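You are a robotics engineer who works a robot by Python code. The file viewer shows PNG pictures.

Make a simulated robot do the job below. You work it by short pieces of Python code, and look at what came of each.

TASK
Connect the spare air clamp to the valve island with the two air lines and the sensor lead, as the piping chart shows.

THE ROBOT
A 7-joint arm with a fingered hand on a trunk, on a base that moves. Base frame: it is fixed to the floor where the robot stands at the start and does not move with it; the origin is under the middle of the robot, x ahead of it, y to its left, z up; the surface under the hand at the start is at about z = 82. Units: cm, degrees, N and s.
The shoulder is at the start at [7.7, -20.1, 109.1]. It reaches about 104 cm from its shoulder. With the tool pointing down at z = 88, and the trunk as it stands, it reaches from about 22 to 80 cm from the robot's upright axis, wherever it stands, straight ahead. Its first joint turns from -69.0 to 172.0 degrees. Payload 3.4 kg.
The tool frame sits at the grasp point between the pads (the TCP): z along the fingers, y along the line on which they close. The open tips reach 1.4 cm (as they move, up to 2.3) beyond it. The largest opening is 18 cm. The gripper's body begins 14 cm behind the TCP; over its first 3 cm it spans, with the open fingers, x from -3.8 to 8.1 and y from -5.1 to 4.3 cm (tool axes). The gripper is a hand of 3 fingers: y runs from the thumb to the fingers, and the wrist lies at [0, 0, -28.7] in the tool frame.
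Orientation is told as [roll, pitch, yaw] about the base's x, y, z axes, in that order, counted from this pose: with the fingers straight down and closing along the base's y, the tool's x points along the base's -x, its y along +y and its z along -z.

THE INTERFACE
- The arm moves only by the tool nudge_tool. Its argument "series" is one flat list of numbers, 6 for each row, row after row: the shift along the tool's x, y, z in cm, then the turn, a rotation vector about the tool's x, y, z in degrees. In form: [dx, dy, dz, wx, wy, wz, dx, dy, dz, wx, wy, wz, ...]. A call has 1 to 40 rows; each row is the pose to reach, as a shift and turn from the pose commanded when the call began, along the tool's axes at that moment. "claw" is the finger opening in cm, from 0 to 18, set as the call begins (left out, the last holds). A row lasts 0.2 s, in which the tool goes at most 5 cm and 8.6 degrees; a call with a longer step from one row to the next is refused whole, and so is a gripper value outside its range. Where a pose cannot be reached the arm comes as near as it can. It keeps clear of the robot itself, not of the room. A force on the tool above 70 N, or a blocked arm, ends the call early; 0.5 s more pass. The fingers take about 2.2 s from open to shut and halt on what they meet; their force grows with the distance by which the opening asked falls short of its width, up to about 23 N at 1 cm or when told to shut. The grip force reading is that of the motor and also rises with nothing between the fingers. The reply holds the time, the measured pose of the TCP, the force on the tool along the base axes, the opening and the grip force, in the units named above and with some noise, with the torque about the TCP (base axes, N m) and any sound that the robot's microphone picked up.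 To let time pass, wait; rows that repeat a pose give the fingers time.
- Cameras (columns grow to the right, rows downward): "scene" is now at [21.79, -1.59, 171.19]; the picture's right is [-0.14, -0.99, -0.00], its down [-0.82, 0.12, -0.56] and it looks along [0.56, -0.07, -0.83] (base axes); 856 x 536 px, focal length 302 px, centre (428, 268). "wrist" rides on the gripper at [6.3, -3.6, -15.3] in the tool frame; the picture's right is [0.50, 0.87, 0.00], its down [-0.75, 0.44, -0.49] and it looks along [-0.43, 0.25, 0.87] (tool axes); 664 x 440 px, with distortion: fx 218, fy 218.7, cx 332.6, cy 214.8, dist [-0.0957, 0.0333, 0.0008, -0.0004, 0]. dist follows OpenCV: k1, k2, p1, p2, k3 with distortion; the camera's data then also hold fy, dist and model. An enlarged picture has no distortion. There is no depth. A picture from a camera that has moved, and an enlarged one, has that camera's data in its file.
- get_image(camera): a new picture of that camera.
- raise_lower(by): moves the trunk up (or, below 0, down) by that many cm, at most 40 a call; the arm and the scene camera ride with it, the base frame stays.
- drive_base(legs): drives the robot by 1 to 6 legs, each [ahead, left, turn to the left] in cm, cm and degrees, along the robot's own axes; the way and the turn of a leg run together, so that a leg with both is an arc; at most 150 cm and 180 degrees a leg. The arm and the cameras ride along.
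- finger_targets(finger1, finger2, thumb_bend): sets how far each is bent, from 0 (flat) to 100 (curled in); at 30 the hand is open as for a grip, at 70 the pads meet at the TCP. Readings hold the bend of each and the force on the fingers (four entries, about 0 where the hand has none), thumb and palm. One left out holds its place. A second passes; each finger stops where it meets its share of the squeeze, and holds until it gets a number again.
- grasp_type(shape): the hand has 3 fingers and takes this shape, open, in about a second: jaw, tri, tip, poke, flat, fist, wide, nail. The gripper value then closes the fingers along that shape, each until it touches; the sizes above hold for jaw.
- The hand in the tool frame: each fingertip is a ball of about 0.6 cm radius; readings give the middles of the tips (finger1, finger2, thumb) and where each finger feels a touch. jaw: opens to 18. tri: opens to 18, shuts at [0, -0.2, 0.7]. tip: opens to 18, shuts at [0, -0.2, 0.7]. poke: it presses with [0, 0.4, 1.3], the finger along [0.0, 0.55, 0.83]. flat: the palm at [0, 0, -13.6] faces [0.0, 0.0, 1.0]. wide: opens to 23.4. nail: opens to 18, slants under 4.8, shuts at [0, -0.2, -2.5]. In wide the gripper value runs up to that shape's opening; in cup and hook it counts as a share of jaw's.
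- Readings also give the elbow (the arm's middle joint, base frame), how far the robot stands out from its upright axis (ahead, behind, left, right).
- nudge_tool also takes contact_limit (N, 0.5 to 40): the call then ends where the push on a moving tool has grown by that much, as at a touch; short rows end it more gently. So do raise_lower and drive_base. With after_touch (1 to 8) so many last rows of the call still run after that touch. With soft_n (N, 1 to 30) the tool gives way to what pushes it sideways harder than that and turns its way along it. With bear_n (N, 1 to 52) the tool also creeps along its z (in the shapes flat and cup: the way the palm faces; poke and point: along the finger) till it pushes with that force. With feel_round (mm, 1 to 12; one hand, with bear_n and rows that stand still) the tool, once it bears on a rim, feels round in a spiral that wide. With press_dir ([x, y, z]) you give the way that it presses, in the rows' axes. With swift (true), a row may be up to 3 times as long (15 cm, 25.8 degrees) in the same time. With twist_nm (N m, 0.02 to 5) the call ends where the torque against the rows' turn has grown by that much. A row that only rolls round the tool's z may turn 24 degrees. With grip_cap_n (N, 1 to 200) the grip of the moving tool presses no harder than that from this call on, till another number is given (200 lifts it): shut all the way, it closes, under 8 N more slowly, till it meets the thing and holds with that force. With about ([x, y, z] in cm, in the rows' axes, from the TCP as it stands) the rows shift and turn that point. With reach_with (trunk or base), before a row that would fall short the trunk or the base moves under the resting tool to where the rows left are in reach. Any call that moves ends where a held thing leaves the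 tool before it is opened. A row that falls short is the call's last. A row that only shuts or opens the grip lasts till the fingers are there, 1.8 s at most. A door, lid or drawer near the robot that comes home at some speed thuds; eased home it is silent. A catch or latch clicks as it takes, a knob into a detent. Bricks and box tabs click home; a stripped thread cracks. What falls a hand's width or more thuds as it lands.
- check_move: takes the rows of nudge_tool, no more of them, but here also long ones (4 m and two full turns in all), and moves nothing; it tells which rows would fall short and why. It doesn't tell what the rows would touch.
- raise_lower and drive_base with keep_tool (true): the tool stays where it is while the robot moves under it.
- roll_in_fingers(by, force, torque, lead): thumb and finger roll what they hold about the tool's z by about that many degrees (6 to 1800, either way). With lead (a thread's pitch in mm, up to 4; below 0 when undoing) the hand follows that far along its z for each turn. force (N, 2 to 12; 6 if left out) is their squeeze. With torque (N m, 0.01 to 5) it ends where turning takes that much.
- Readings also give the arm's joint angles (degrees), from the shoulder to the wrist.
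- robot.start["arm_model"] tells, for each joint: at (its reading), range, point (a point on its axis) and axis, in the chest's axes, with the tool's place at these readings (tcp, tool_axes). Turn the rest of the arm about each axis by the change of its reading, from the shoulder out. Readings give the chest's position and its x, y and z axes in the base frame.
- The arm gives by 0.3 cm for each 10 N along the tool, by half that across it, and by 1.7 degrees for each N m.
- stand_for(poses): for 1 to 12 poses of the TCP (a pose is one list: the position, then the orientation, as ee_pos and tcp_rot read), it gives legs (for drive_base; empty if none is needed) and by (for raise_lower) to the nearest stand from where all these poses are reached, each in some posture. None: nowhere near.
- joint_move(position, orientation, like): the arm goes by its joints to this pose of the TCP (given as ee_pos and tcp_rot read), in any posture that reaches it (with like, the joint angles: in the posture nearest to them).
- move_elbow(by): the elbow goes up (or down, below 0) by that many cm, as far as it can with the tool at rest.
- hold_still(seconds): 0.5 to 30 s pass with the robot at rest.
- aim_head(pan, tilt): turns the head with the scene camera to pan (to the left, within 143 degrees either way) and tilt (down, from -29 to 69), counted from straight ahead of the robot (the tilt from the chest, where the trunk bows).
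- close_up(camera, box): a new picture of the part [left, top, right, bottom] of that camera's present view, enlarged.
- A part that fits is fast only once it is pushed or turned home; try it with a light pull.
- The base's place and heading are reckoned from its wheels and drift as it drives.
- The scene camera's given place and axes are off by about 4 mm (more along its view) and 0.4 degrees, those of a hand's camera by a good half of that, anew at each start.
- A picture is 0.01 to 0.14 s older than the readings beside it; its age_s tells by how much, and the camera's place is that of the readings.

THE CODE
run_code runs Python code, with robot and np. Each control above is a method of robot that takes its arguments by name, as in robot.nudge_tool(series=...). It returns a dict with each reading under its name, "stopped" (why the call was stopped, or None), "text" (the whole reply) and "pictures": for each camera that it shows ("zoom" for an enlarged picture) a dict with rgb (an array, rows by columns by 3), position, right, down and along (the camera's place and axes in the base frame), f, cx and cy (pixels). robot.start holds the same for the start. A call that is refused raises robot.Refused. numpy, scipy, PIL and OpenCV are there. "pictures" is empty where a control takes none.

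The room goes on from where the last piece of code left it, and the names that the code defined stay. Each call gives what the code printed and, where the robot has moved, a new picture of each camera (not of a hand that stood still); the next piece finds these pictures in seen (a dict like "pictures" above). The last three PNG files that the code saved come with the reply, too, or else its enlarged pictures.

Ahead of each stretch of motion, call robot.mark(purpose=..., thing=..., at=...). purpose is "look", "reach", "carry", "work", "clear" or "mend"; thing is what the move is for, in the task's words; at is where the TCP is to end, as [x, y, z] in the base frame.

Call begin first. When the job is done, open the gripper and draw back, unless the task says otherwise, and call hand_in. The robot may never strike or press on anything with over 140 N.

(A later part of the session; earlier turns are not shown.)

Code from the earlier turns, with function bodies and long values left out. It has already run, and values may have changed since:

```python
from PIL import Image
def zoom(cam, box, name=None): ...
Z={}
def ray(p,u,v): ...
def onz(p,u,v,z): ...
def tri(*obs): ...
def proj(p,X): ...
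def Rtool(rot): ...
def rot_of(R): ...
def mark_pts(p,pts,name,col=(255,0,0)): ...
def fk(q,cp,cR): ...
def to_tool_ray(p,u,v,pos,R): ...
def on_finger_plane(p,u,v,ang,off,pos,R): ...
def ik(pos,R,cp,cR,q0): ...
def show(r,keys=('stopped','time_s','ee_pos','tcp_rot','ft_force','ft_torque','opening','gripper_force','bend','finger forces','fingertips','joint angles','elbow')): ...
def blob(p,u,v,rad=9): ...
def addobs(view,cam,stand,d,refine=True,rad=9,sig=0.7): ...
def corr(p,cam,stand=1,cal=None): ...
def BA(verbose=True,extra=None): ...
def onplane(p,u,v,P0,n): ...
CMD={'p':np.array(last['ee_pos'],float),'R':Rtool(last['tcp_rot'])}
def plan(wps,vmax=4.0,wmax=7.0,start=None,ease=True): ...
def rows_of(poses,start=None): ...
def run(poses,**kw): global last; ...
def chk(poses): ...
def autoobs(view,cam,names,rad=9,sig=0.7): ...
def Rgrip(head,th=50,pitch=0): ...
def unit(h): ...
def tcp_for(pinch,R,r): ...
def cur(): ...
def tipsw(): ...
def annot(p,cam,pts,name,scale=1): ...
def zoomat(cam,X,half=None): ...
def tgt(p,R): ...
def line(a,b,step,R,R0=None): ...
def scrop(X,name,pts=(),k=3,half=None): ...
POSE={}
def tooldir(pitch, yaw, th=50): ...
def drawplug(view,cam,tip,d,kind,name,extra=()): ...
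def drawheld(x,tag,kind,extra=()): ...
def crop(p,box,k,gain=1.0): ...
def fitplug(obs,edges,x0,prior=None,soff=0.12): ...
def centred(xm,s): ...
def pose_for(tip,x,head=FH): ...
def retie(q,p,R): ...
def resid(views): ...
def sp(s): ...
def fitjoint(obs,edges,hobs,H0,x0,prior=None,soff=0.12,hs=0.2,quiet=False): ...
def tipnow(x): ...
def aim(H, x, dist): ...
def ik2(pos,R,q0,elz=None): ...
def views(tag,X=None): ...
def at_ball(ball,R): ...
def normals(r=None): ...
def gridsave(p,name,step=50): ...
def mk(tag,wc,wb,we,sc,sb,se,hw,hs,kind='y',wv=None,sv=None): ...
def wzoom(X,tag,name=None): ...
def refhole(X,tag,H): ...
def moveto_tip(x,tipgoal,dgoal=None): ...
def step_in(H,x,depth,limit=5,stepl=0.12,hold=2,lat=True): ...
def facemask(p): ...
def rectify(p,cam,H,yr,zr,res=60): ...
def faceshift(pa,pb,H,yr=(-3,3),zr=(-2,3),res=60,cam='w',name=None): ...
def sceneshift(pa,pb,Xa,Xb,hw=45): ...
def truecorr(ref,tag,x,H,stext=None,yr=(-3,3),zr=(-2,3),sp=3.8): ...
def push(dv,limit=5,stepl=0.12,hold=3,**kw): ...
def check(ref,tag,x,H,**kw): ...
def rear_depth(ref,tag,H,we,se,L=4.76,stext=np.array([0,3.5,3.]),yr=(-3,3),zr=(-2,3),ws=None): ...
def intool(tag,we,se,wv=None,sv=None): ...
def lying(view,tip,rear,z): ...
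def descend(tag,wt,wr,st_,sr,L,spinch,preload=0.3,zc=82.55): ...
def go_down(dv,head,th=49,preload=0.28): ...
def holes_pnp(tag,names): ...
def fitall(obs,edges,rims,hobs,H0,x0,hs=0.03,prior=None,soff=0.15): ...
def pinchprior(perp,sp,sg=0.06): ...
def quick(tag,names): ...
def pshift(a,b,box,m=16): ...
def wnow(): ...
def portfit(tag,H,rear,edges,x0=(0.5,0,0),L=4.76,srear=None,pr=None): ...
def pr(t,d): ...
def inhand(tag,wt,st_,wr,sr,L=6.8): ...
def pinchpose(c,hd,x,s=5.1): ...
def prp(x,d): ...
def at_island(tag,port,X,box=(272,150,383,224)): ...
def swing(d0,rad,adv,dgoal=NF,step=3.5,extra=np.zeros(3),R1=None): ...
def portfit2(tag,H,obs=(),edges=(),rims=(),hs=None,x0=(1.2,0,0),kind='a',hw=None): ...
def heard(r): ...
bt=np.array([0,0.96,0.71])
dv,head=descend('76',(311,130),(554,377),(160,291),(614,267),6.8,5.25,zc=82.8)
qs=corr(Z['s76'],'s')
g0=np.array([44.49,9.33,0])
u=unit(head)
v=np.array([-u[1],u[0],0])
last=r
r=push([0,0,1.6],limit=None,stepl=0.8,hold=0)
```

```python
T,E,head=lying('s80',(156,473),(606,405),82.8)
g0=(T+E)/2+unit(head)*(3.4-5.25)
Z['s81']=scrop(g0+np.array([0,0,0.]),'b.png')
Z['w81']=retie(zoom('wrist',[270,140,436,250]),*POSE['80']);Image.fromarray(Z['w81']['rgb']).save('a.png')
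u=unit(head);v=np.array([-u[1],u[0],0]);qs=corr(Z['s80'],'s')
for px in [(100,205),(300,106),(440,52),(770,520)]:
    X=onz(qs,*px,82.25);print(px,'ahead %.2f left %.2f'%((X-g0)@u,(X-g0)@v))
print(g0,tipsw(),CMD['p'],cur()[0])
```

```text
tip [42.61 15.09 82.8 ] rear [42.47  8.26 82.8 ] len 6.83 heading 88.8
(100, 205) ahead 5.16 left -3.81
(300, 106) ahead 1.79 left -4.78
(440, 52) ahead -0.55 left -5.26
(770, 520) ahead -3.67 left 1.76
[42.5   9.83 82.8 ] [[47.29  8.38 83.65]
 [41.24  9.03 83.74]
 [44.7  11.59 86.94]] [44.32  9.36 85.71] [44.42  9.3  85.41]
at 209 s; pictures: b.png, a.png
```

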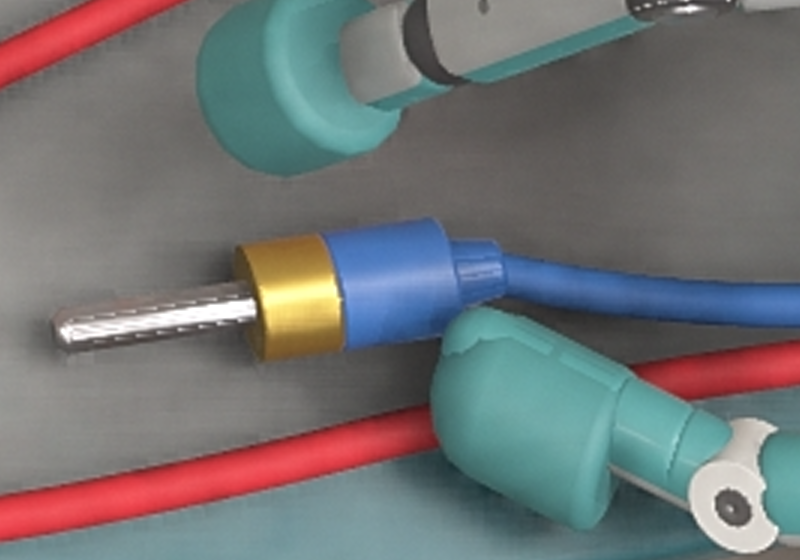

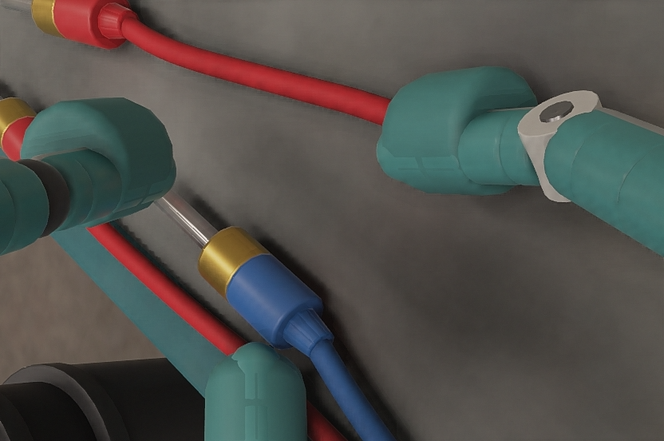

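```python
bt=np.array([0,0.96,0.71])
off=np.array([0.05,0.0,-0.1])   # reading minus command, from the last poses
def bp(c,hd): 
    R_=Rgrip(hd,49);return (np.array(c,float)-off-R_@bt,R_)
robot.mark(purpose='reach',thing='blue air line, second plug',at=bp([44.3,9.45,82.7],84.5)[0].tolist())
r=run(plan([bp([42.5,9.8,84.4],88)],vmax=1.2))
r=robot.finger_targets(finger1=64.7,finger2=64.7);last=r;print(r['fingertips'],tipsw())
ps=[bp([42.45,9.8,83.8],88),bp([42.5,9.8,83.42],88),bp([42.75,9.78,83.35],88),bp([43.05,9.72,83.27],87.3),bp([43.5,9.63,83.05],86.3),bp([44.0,9.53,82.9],85.3),bp([44.35,9.47,82.85],84.7),bp([44.35,9.45,82.7],84.5),bp([44.3,9.45,82.45],84.5),bp([44.3,9.45,82.15],84.5)];ps+=[ps[-1]]*2
r=run(ps,contact_limit=14);show(r,('stopped','mean force','ft_force','finger forces','fingertips'));normals();print(tipsw())
views('82',cur()[0]+cur()[1]@bt+1.6*unit(head))
```

```text
[[1.64, 0.99, 0.7], [-1.83, 1.02, 0.71], [0.03, -2.67, 0.74]] [[44.3   9.75 84.29]
 [40.84  9.87 84.26]
 [42.78 12.23 87.03]]
stopped : stopped in row 12: the force on the tool changed by as much as was asked; the commanded pose now lies on the row's line, as far along as the tool got
mean force : [-1.87, -4.23, 12.46]
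ft_force : [-0.1, 2.6, 10.5]
finger forces : [8.1, 0.1, 0.1, 0.1, 0.0, 0.1]
fingertips : [[1.7, 1.02, 0.81], [-1.68, 0.54, 0.7], [0.03, -2.67, 0.74]]
 offset (world) [-0.14  0.35 -0.66]
[[45.92  9.32 82.71]
 [42.58  9.87 83.15]
 [44.49 11.83 85.54]]
at 214 s; pictures: scene, wrist, a.png, b.png
```

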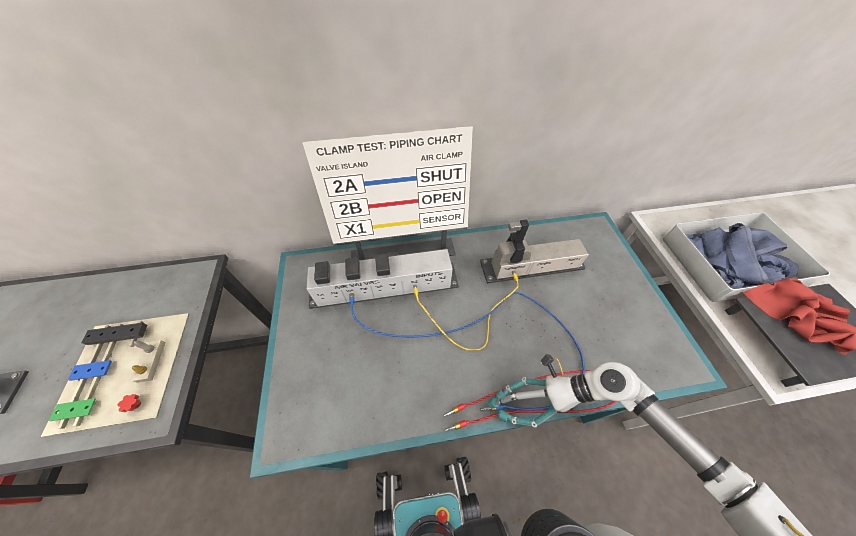

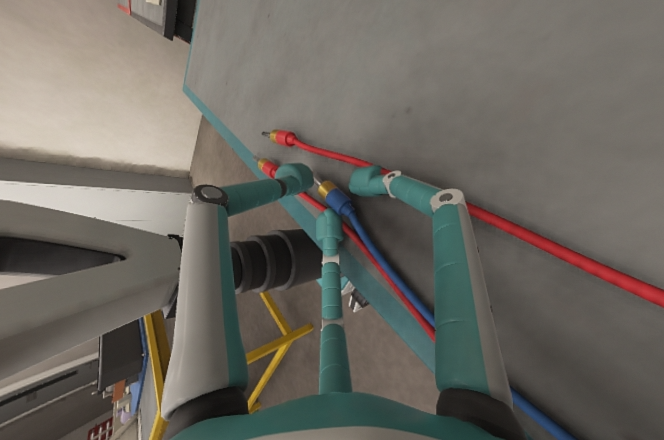

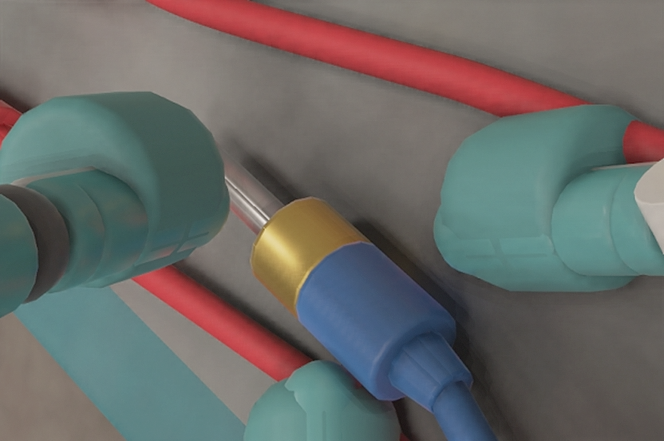

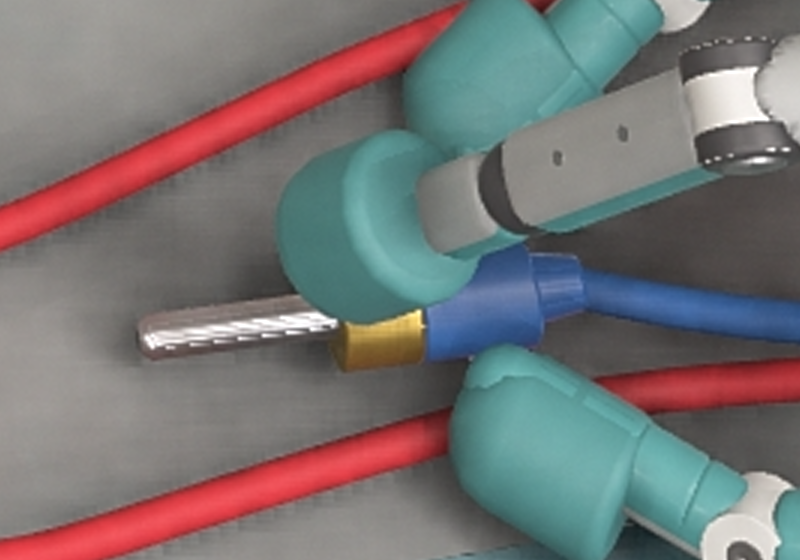

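```python
r=robot.finger_targets(finger1=73.5,finger2=73.5);last=r
show(r,('ft_force','bend','finger forces','fingertips'));normals();print(tipsw())
views('83',cur()[0]+cur()[1]@bt+1.6*unit(head))
```

```text
ft_force : [-0.6, -0.3, 1.8]
bend : [65.0, 71.0, 61.0]
finger forces : [12.9, 10.8, 0.0, 0.1, 0.0, 0.0]
fingertips : [[1.64, 0.6, 0.86], [-0.44, -0.17, 0.37], [0.03, -2.67, 0.74]]
 offset (world) [-0.38 -0.01  0.05]
 offset (world) [ 0.25  0.17 -0.38]
[[45.87  9.55 82.76]
 [43.82  9.88 83.67]
 [44.47 11.75 85.31]]
at 215 s; pictures: scene, wrist, a.png, b.png
```

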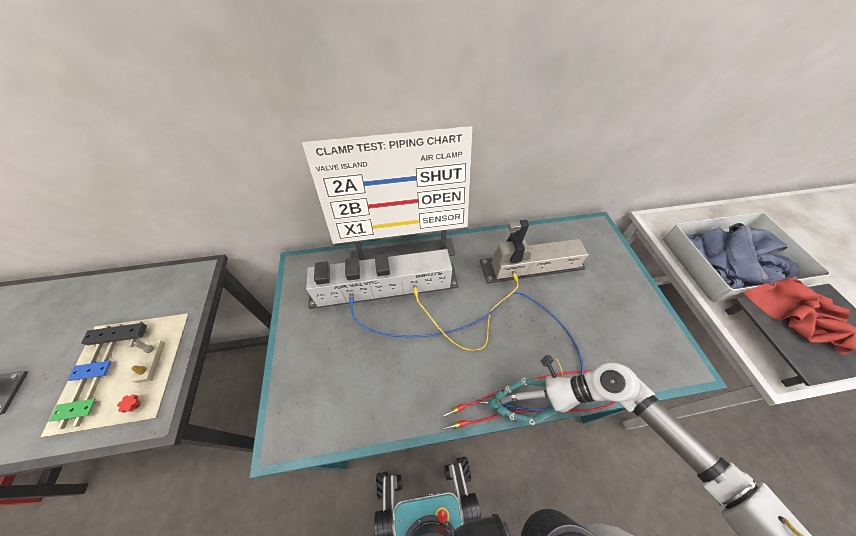

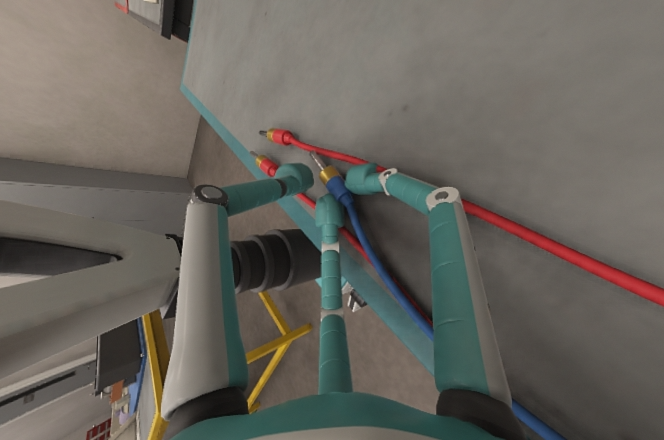

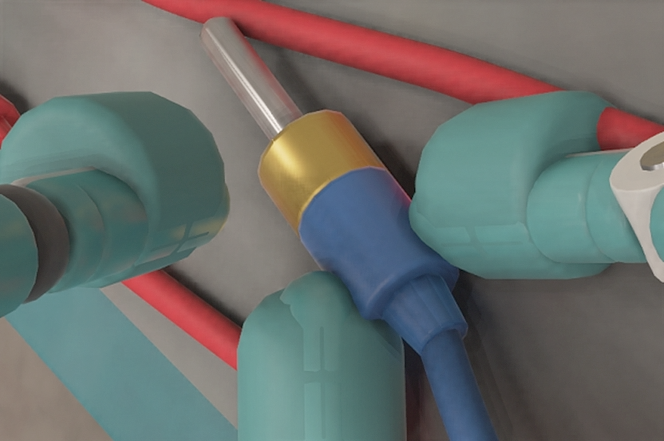

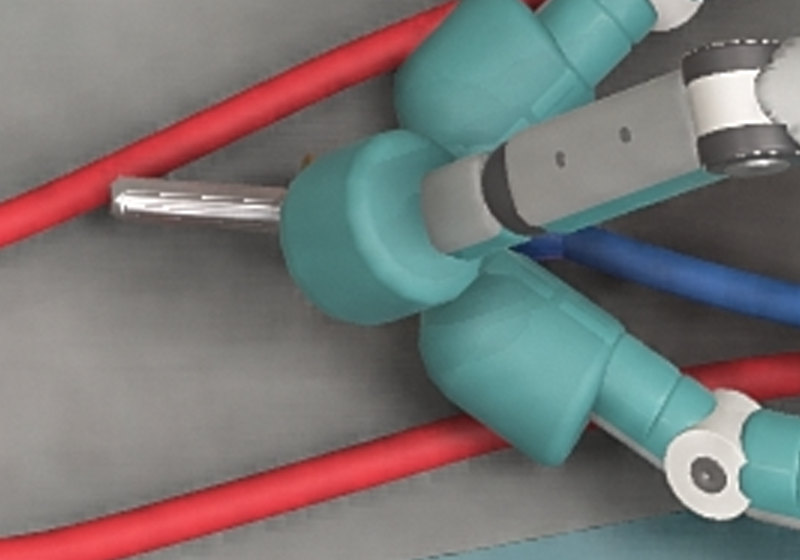

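```python
Rn=Rgrip(79,49);b0=CMD['p']+CMD['R']@bt
robot.mark(purpose='mend',thing='blue air line, second plug',at=(b0+[3.0,-0.8,0]-Rn@bt).tolist())
ps=plan([(b0+[0.3,-0.05,0.12]-CMD['R']@bt,CMD['R']),(b0+[3.2,-0.8,0.12]-Rn@bt,Rn)],vmax=0.8)
r=run(ps);show(r,('stopped','ft_force','finger forces','fingertips'))
r=robot.finger_targets(finger1=64.7,finger2=64.7);last=r
show(r,('ft_force','bend','finger forces','fingertips'));normals();print(tipsw())
views('84',cur()[0]+cur()[1]@bt+1.6*unit(79))
```

```text
stopped : stopped in row 7: the held thing left the tool; the commanded pose is now the measured one
ft_force : [0.0, 0.7, -0.1]
finger forces : [0.0, 0.0, 0.0, 0.0, 0.0, 0.1]
fingertips : [[-0.22, 0.58, 0.25], [0.64, -0.68, -0.08], [0.03, -2.67, 0.74]]
ft_force : [-0.3, -0.5, 7.1]
bend : [63.0, 63.0, 61.0]
finger forces : [4.8, 2.0, 0.0, 0.1, 0.0, 0.0]
fingertips : [[1.89, 1.02, 0.67], [-2.14, 1.09, 0.67], [0.03, -2.67, 0.74]]
 offset (world) [-0.09  0.42 -0.91]
 offset (world) [ 0.33  0.36 -0.73]
[[49.31  8.17 82.72]
 [45.35  8.88 82.67]
 [47.95 10.94 85.46]]
at 218 s; pictures: scene, wrist, a.png, b.png
```

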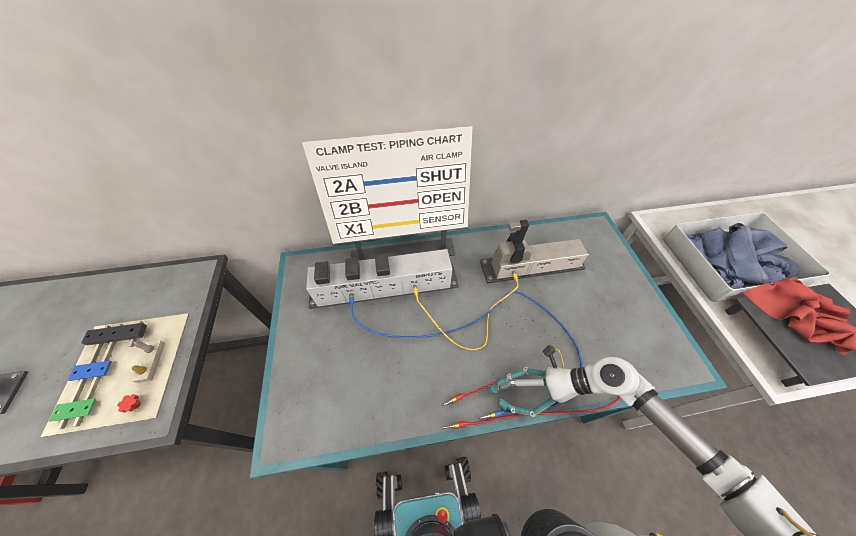

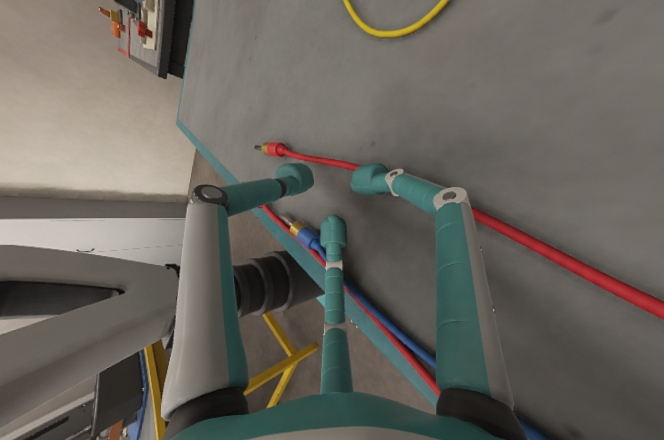

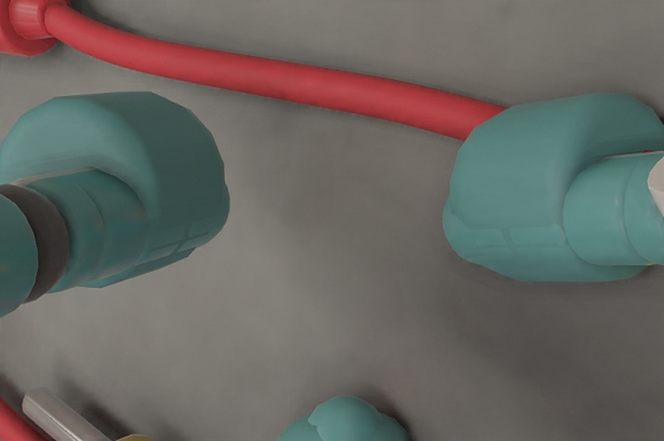

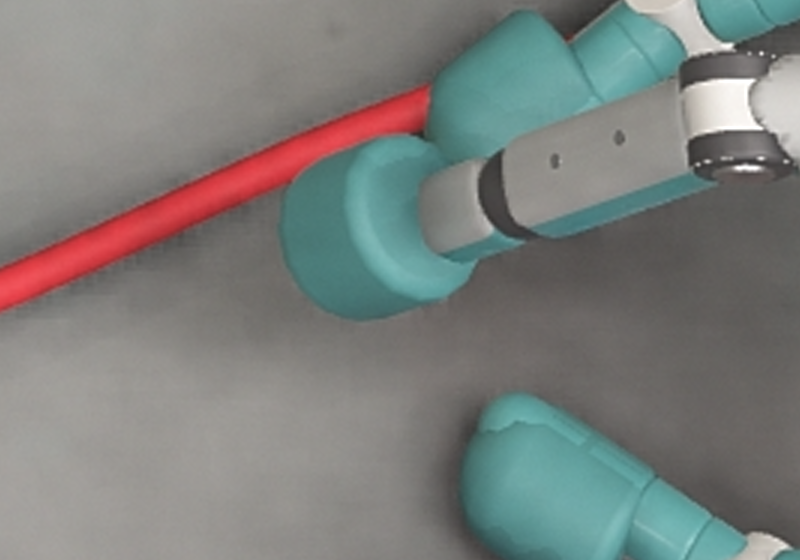

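```python
Z['s85']=scrop(np.array([42.3,11.0,82.8]),'b.png')
Z['w85']=retie(zoom('wrist',[250,180,416,290]),*POSE['84']);Image.fromarray(Z['w85']['rgb']).save('a.png')
lay=zoom('scene',[425,340,645,450],'c.png')
```

```text
at 218 s; pictures: b.png, a.png, c.png
```

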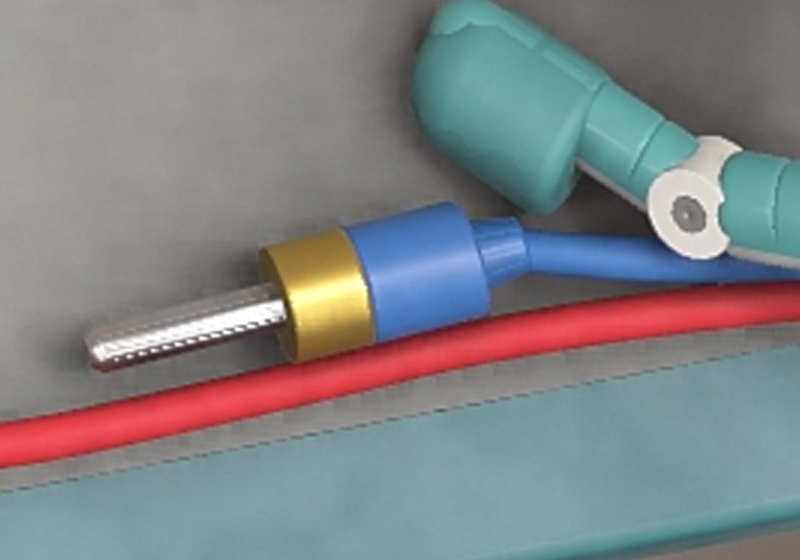

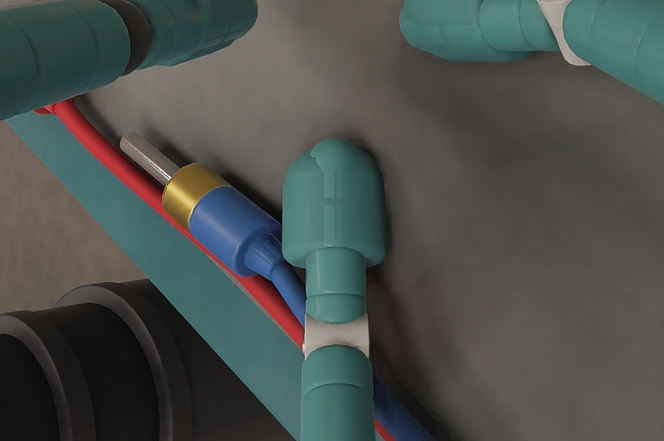

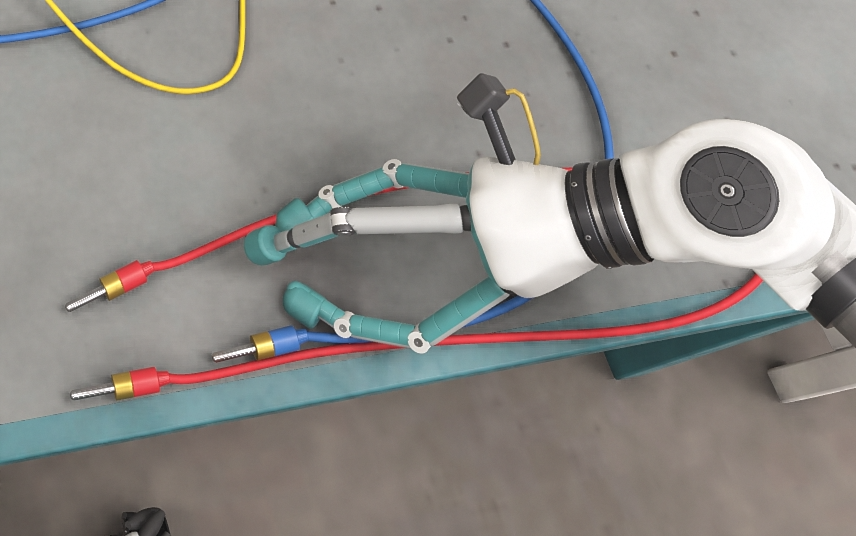

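```python
T,E,head=lying('s85',(88,352),(527,245),82.8)
g0=(T+E)/2+unit(head)*(3.4-5.2);print(g0,CMD['p'],cur()[0])
off=np.zeros(3)
b0=CMD['p']+CMD['R']@bt;print(b0)
xe=g0[0]+4.3
A=plan([bp([b0[0]-0.4,b0[1]+0.1,84.4],80),bp([g0[0]+1.6,g0[1]-.2,84.9],89),bp([g0[0]+0.05,g0[1],84.4],head-2),bp([g0[0]+0.05,g0[1],83.5],head-2)],vmax=1.4)
B=plan([bp([g0[0]+2.2,g0[1]-0.25,83.48],88),bp([xe,g0[1]-0.7,83.3],82)],vmax=0.7,start=A[-1])
robot.mark(purpose='mend',thing='blue air line, second plug',at=B[-1][0].tolist())
r=run(A+B,contact_limit=6);show(r,('stopped','ee_pos','ft_force','finger forces','fingertips'));print(tipsw())
views('86',cur()[0]+cur()[1]@bt+1.6*unit(82))
```

```text
tip [42.07 15.8  82.8 ] rear [42.47  9.   82.8 ] len 6.82 heading 93.3
[42.37 10.6  82.8 ] [47.54  8.58 83.78] [47.49  8.68 83.93]
[47.52  8.49 82.59]
stopped : stopped in row 2: the held thing left the tool; the commanded pose is now the measured one
ee_pos : [47.41, 8.72, 84.43]
ft_force : [-0.2, 0.4, 0.2]
finger forces : [0.0, 0.1, 0.0, 0.0, 0.0, 0.0]
fingertips : [[1.71, 1.01, 0.72], [-1.65, 1.0, 0.66], [0.03, -2.67, 0.74]]
[[49.07  8.3  83.19]
 [45.76  8.86 83.24]
 [47.86 10.98 85.96]]
at 220 s; pictures: scene, wrist, a.png, b.png
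```

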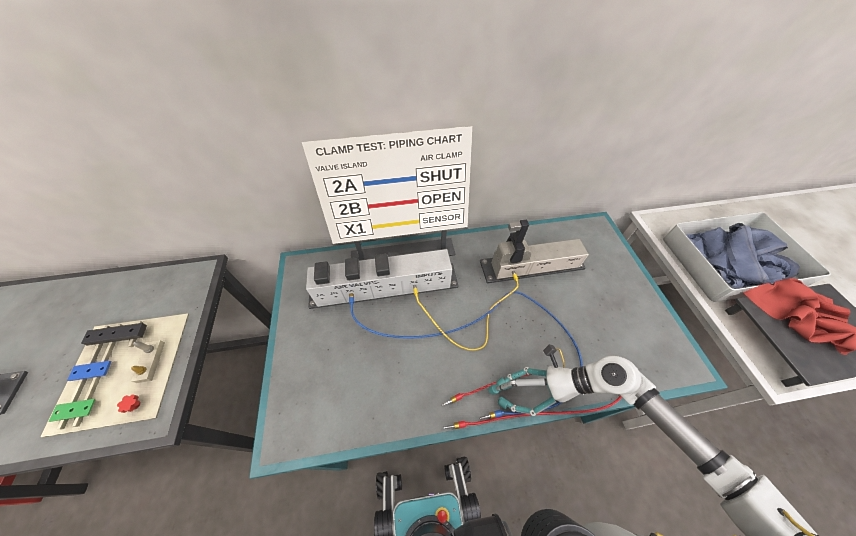

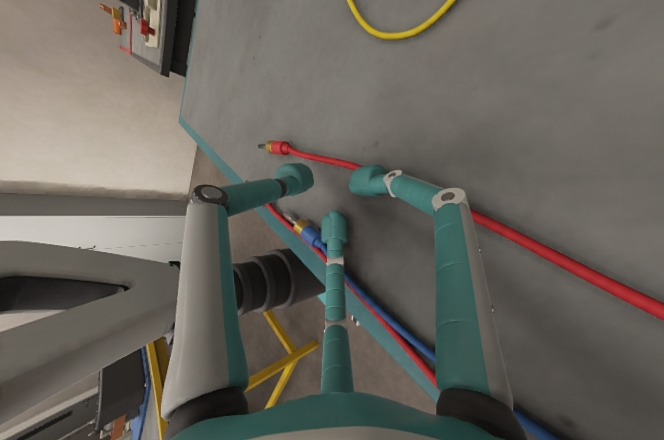

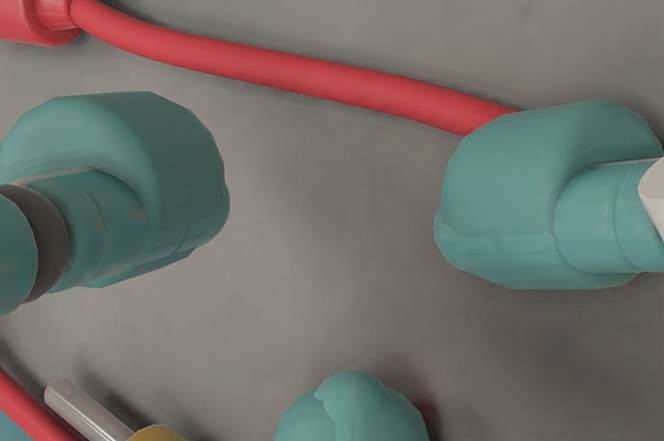

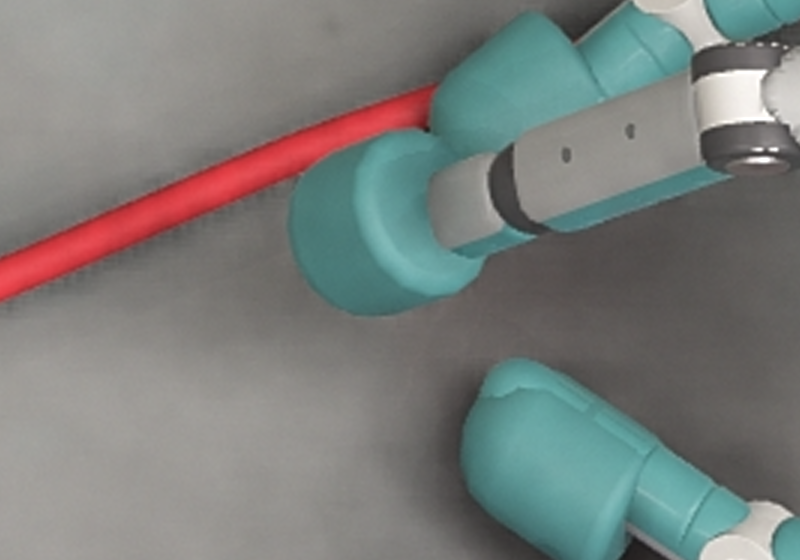

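```python
b0=CMD['p']+CMD['R']@bt
A=plan([bp([b0[0]-0.9,b0[1]+0.3,84.55],82),bp([g0[0]+1.6,g0[1]-.2,84.9],89),bp([g0[0]+0.05,g0[1],84.4],head-1),bp([g0[0]+0.05,g0[1],83.75],head-1)],vmax=1.4)
r=run(A,contact_limit=6);show(r,('stopped','ee_pos','ft_force','finger forces','fingertips'));print(tipsw(),cur()[0]-CMD['p'])
views('87',cur()[0]+cur()[1]@bt+1.6*unit(92)-[0,0,1])
```

```text
stopped : None
ee_pos : [42.36, 10.66, 85.07]
ft_force : [0.4, -0.6, -1.2]
finger forces : [0.1, 0.0, 0.0, 0.0, 0.0, 0.1]
fingertips : [[1.71, 1.01, 0.72], [-1.65, 1.0, 0.66], [0.03, -2.67, 0.74]]
[[44.07 10.62 83.83]
 [40.72 10.44 83.88]
 [42.3  12.96 86.61]] [-0.06 -0.04  0.13]
at 223 s; pictures: scene, wrist, a.png, b.png
```

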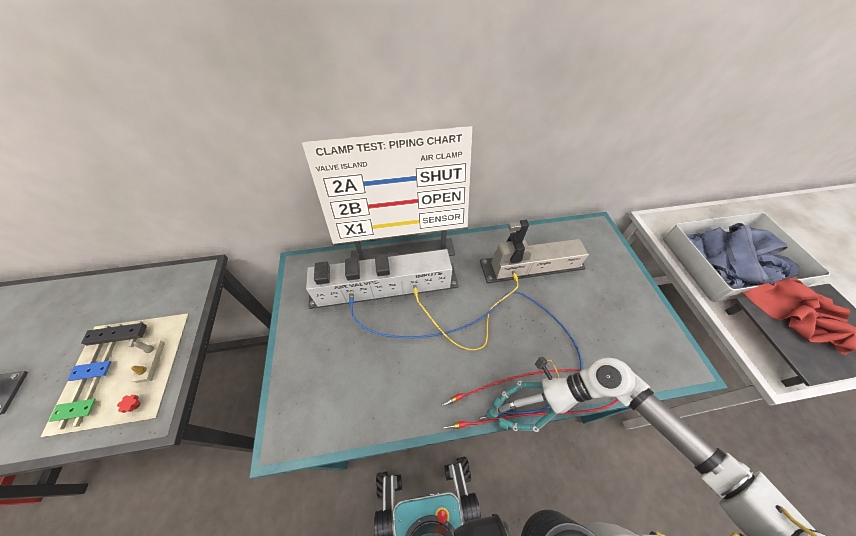

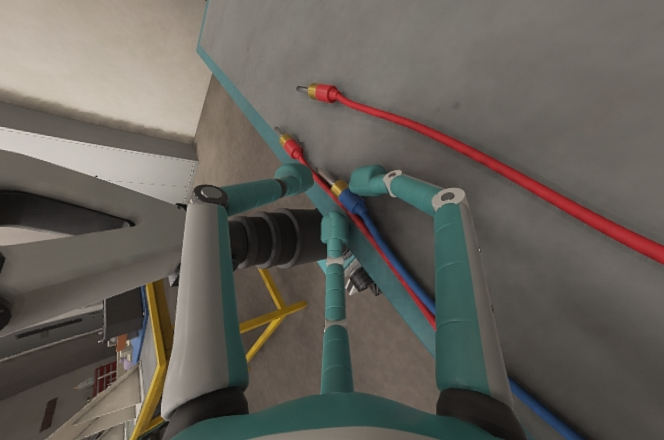

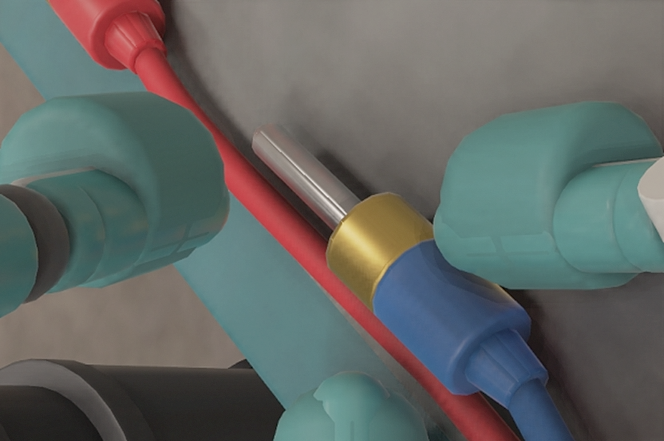

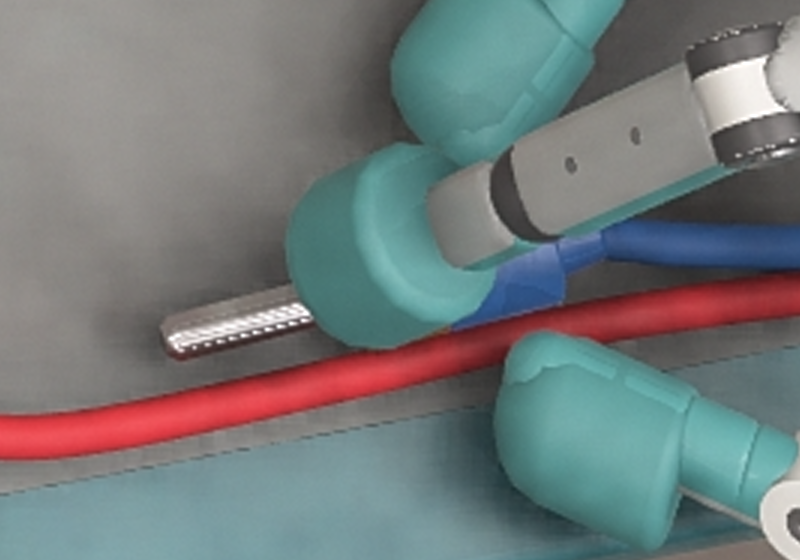

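```python
B=plan([bp([g0[0]+0.2,g0[1],83.43],92),bp([g0[0]+2.4,g0[1]-0.3,83.42],87.5),bp([xe,g0[1]-0.7,83.2],82.5)],vmax=0.7)
r=run(B,contact_limit=6);show(r,('stopped','ee_pos','ft_force','finger forces','fingertips'));print(tipsw(),cur()[0]-CMD['p'])
views('88',cur()[0]+cur()[1]@bt+1.6*unit(82)-[0,0,.5])
```

```text
stopped : None
ee_pos : [46.67, 9.73, 84.46]
ft_force : [-0.4, -0.4, -0.5]
finger forces : [0.1, 0.1, 0.0, 0.0, 0.1, 0.0]
fingertips : [[1.71, 1.01, 0.72], [-1.61, 1.1, 0.69], [0.03, -2.67, 0.74]]
[[48.35  9.38 83.23]
 [45.05  9.74 83.17]
 [47.01 12.02 85.98]] [-0.02 -0.27  0.07]
at 226 s; pictures: scene, wrist, a.png, b.png
```

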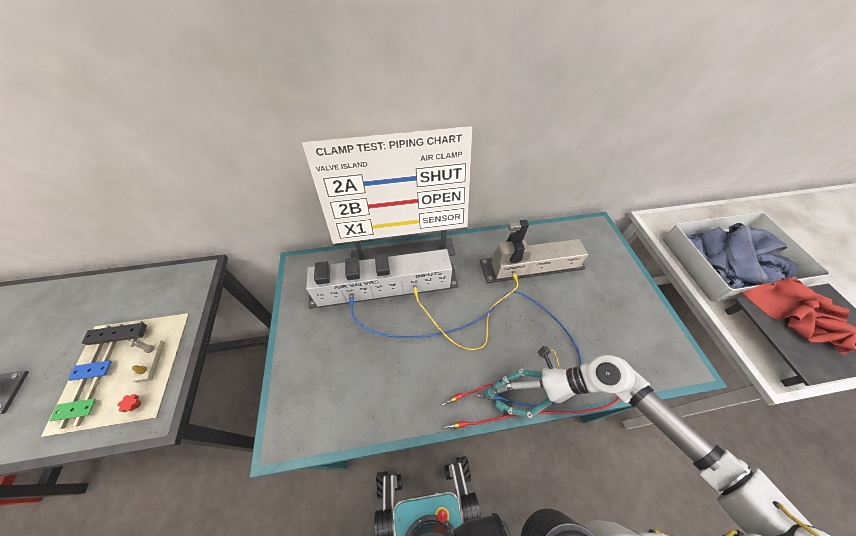

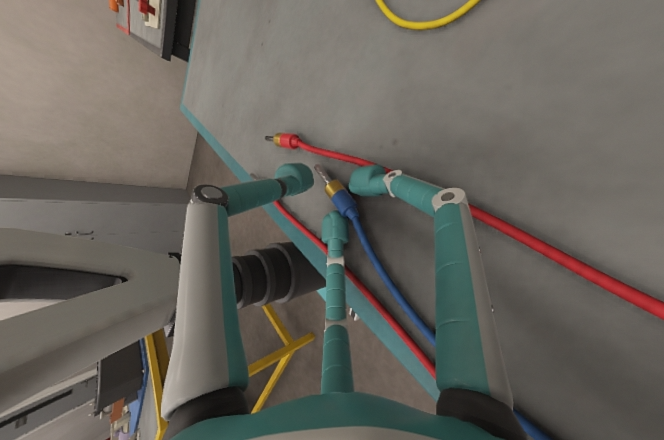

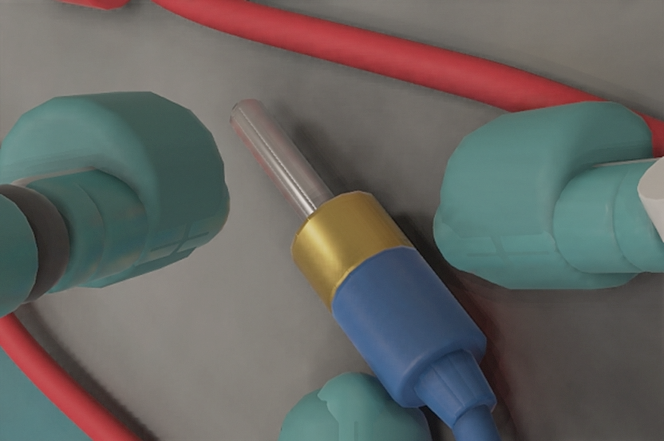

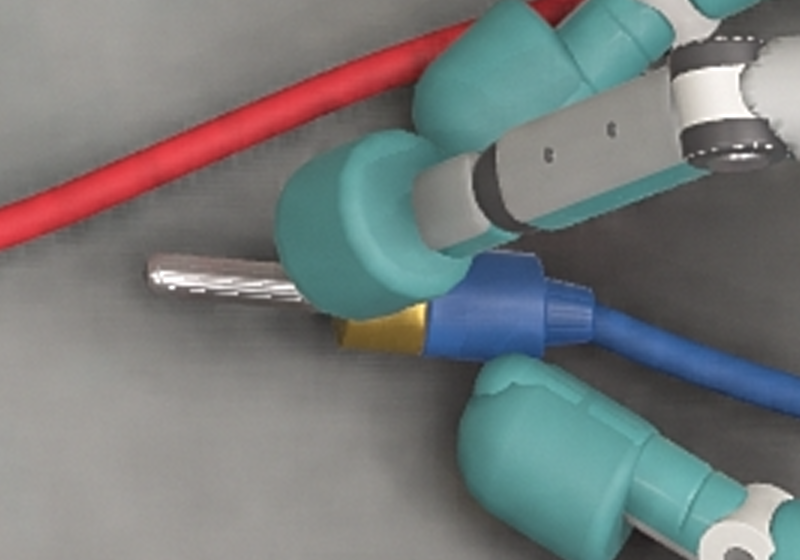

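```python
dv,head=descend('88',(242,107),(476,418),(147,273),(594,315),6.8,5.3,zc=82.8)
u=unit(head);dv2=(dv@u)*u-0.1*np.array([1,0,0]);dv2[2]=82.70-(CMD['p']+CMD['R']@bt)[2]-0.05;print(dv2)
r=go_down(dv2,head+1,49,0.55)
ff=r['finger forces']
if not r['stopped'] and min(ff[:2])>2.5:
    r=robot.finger_targets(finger1=74,finger2=74);last=r
    show(r,('ft_force','bend','finger forces','fingertips'));normals();print(tipsw())
views('89',cur()[0]+cur()[1]@bt+1.6*unit(head))
```

```text
tri [47.61 14.99 82.62] [0.01, 0.01] wrist on z [47.67 14.81 82.8 ]
tri [45.94  8.37 82.61] [0.02, 0.02] wrist on z [45.99  8.25 82.8 ]
heading 75.87079245322822 len 6.822696370489949 goal [46.31  9.84 82.7 ] shift [-0.35  0.21 -0.57]
[-0.07  0.11 -0.55]
stopped in row 10: the force on the tool changed by as much as was asked; the commanded pose now lies on the row's line, as far along as the tool got [-0.61, -1.5, 10.68] [2.4, 2.5, 0.0, 0.1, 0.1, 0.0] [[1.73, 1.01, 0.61], [-1.65, 0.88, 0.76], [0.03, -2.67, 0.74]]
 offset (world) [-0.17  0.35 -0.64]
 offset (world) [ 0.16  0.28 -0.66]
[[48.29  9.26 82.74]
 [45.05 10.24 82.75]
 [47.23 12.08 85.46]]
at 229 s; pictures: scene, wrist, a.png, b.png
```

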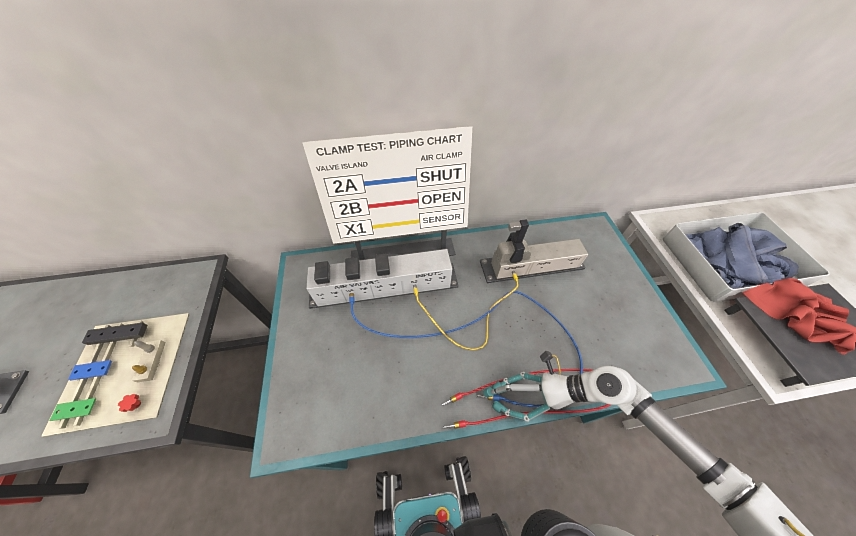

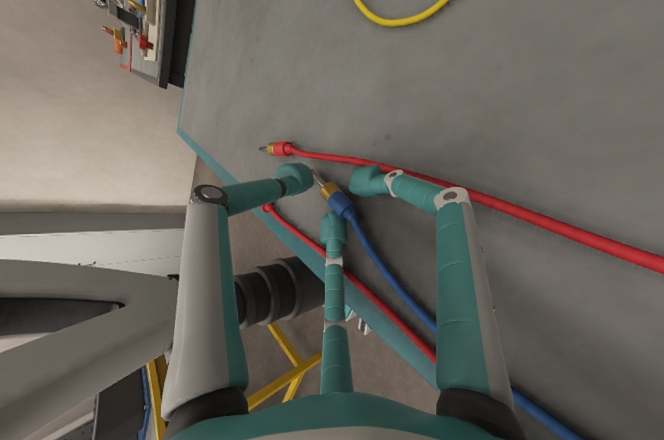

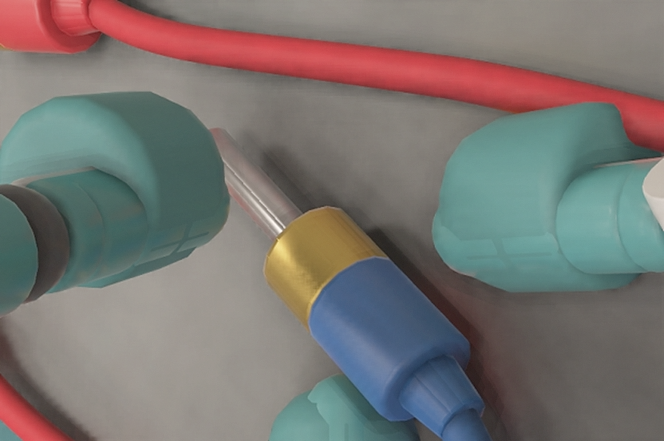

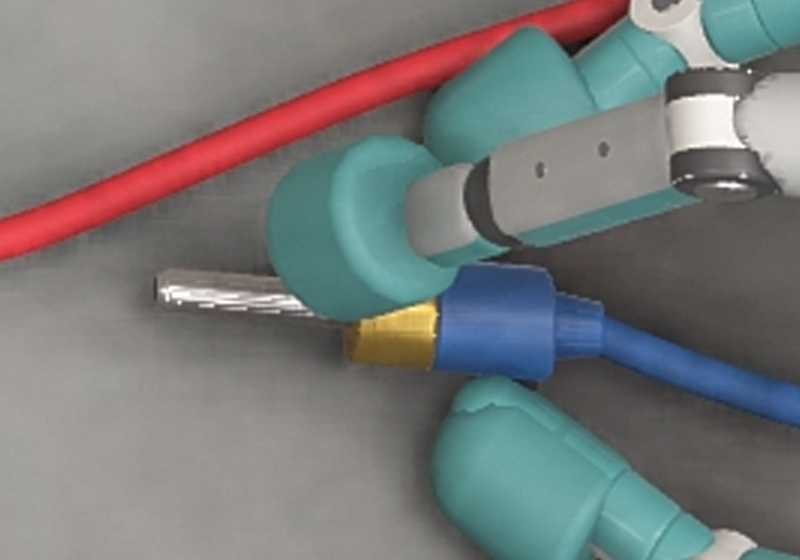

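```python
r=push([0,0,-0.22],limit=None,stepl=0.22,hold=0)
r=robot.finger_targets(finger1=74,finger2=74);last=r
show(r,('ft_force','bend','finger forces','fingertips'));normals();print(tipsw())
views('90',cur()[0]+cur()[1]@bt+1.6*unit(head))
```

```text
stopped None | F [-0.8, 1.0, 8.8] | fingers [4.6, 4.1, 0.0, 0.1, 0.1, 0.1] [[1.7, 1.1, 0.71], [-1.81, 1.09, 0.66], [0.03, -2.67, 0.74]]
ft_force : [-0.4, -0.1, -0.1]
bend : [67.0, 68.0, 61.0]
finger forces : [5.8, 5.8, 0.0, 0.1, 0.0, 0.0]
fingertips : [[1.2, 0.64, 0.59], [-1.19, 0.4, 0.5], [0.03, -2.67, 0.74]]
 offset (world) [-0.39  0.22  0.12]
 offset (world) [ 0.34 -0.11 -0.13]
[[47.83  9.73 82.6 ]
 [45.53 10.37 82.84]
 [47.22 12.22 85.01]]
at 230 s; pictures: scene, wrist, a.png, b.png
```

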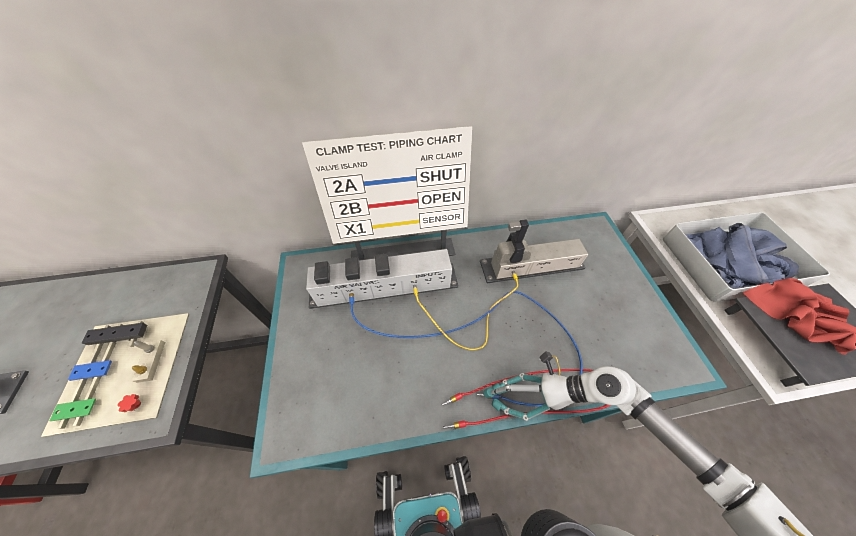

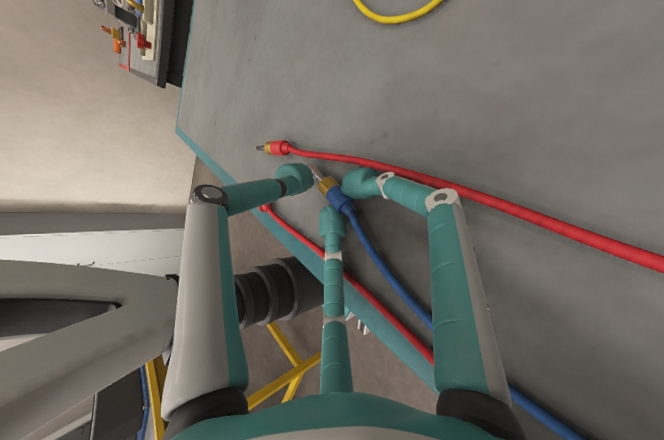

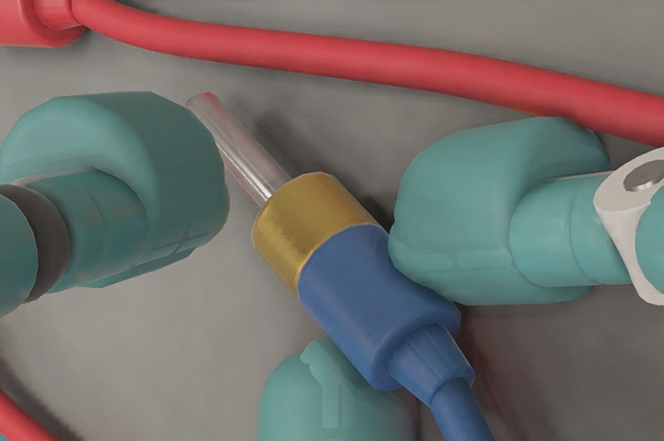

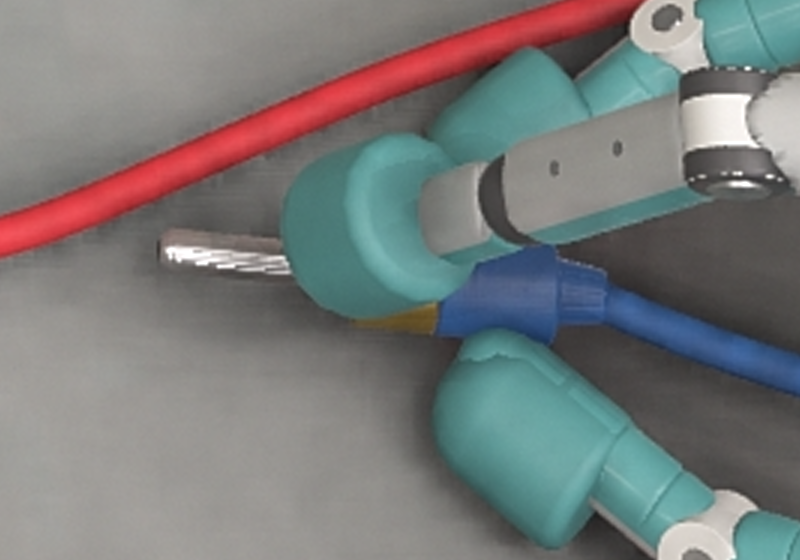

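```python
import time
x90=inhand('90',(196,99),(158,246),(453,391),(607,297))
s0=robot.start['pictures']['scene'];Image.fromarray(s0['rgb']).crop((200,180,700,480)).resize((1500,900),Image.BICUBIC).save('a.png')
LAY2=zoom('scene',[330,270,660,440],'b.png')
print([k for k in Z.keys()][:40])
```

```text
tip [48.04 15.12 82.68] rear [46.26  8.52 82.7 ] [0.02, 0.02] [0.02, 0.02] len 6.83 x [ 0.16 -2.87  4.53  0.65 -1.78] pinch s 5.23 perp [-0.01  0.02  0.01]
['w_clamp', 'w_isl', 'w_plug', 's_clamp', 's_loops', 'w_loops', 's_isl', 's_plug', 's_hand', 's_all0', 'w_all0', 's_all1', 'w_all1', 's1_isl', 's1_plug', 's1_clamp', 'w1_isl', 'w1_plug', 'w1_clamp', 'w1_cross', 'w1_y', 'w_all2', 's_all2', 's2_hand', 'w2_tips', 's2_clamp', 's2_isl', 'w2_isl', 'w2_plug', 'w3_a', 'w3_b', 's3_a', 's3_clamp', 'w4_a', 's4_a', 'w5_a', 's5', 'w6', 's6', 'w6c']
at 230 s; pictures: a.png, b.png
```

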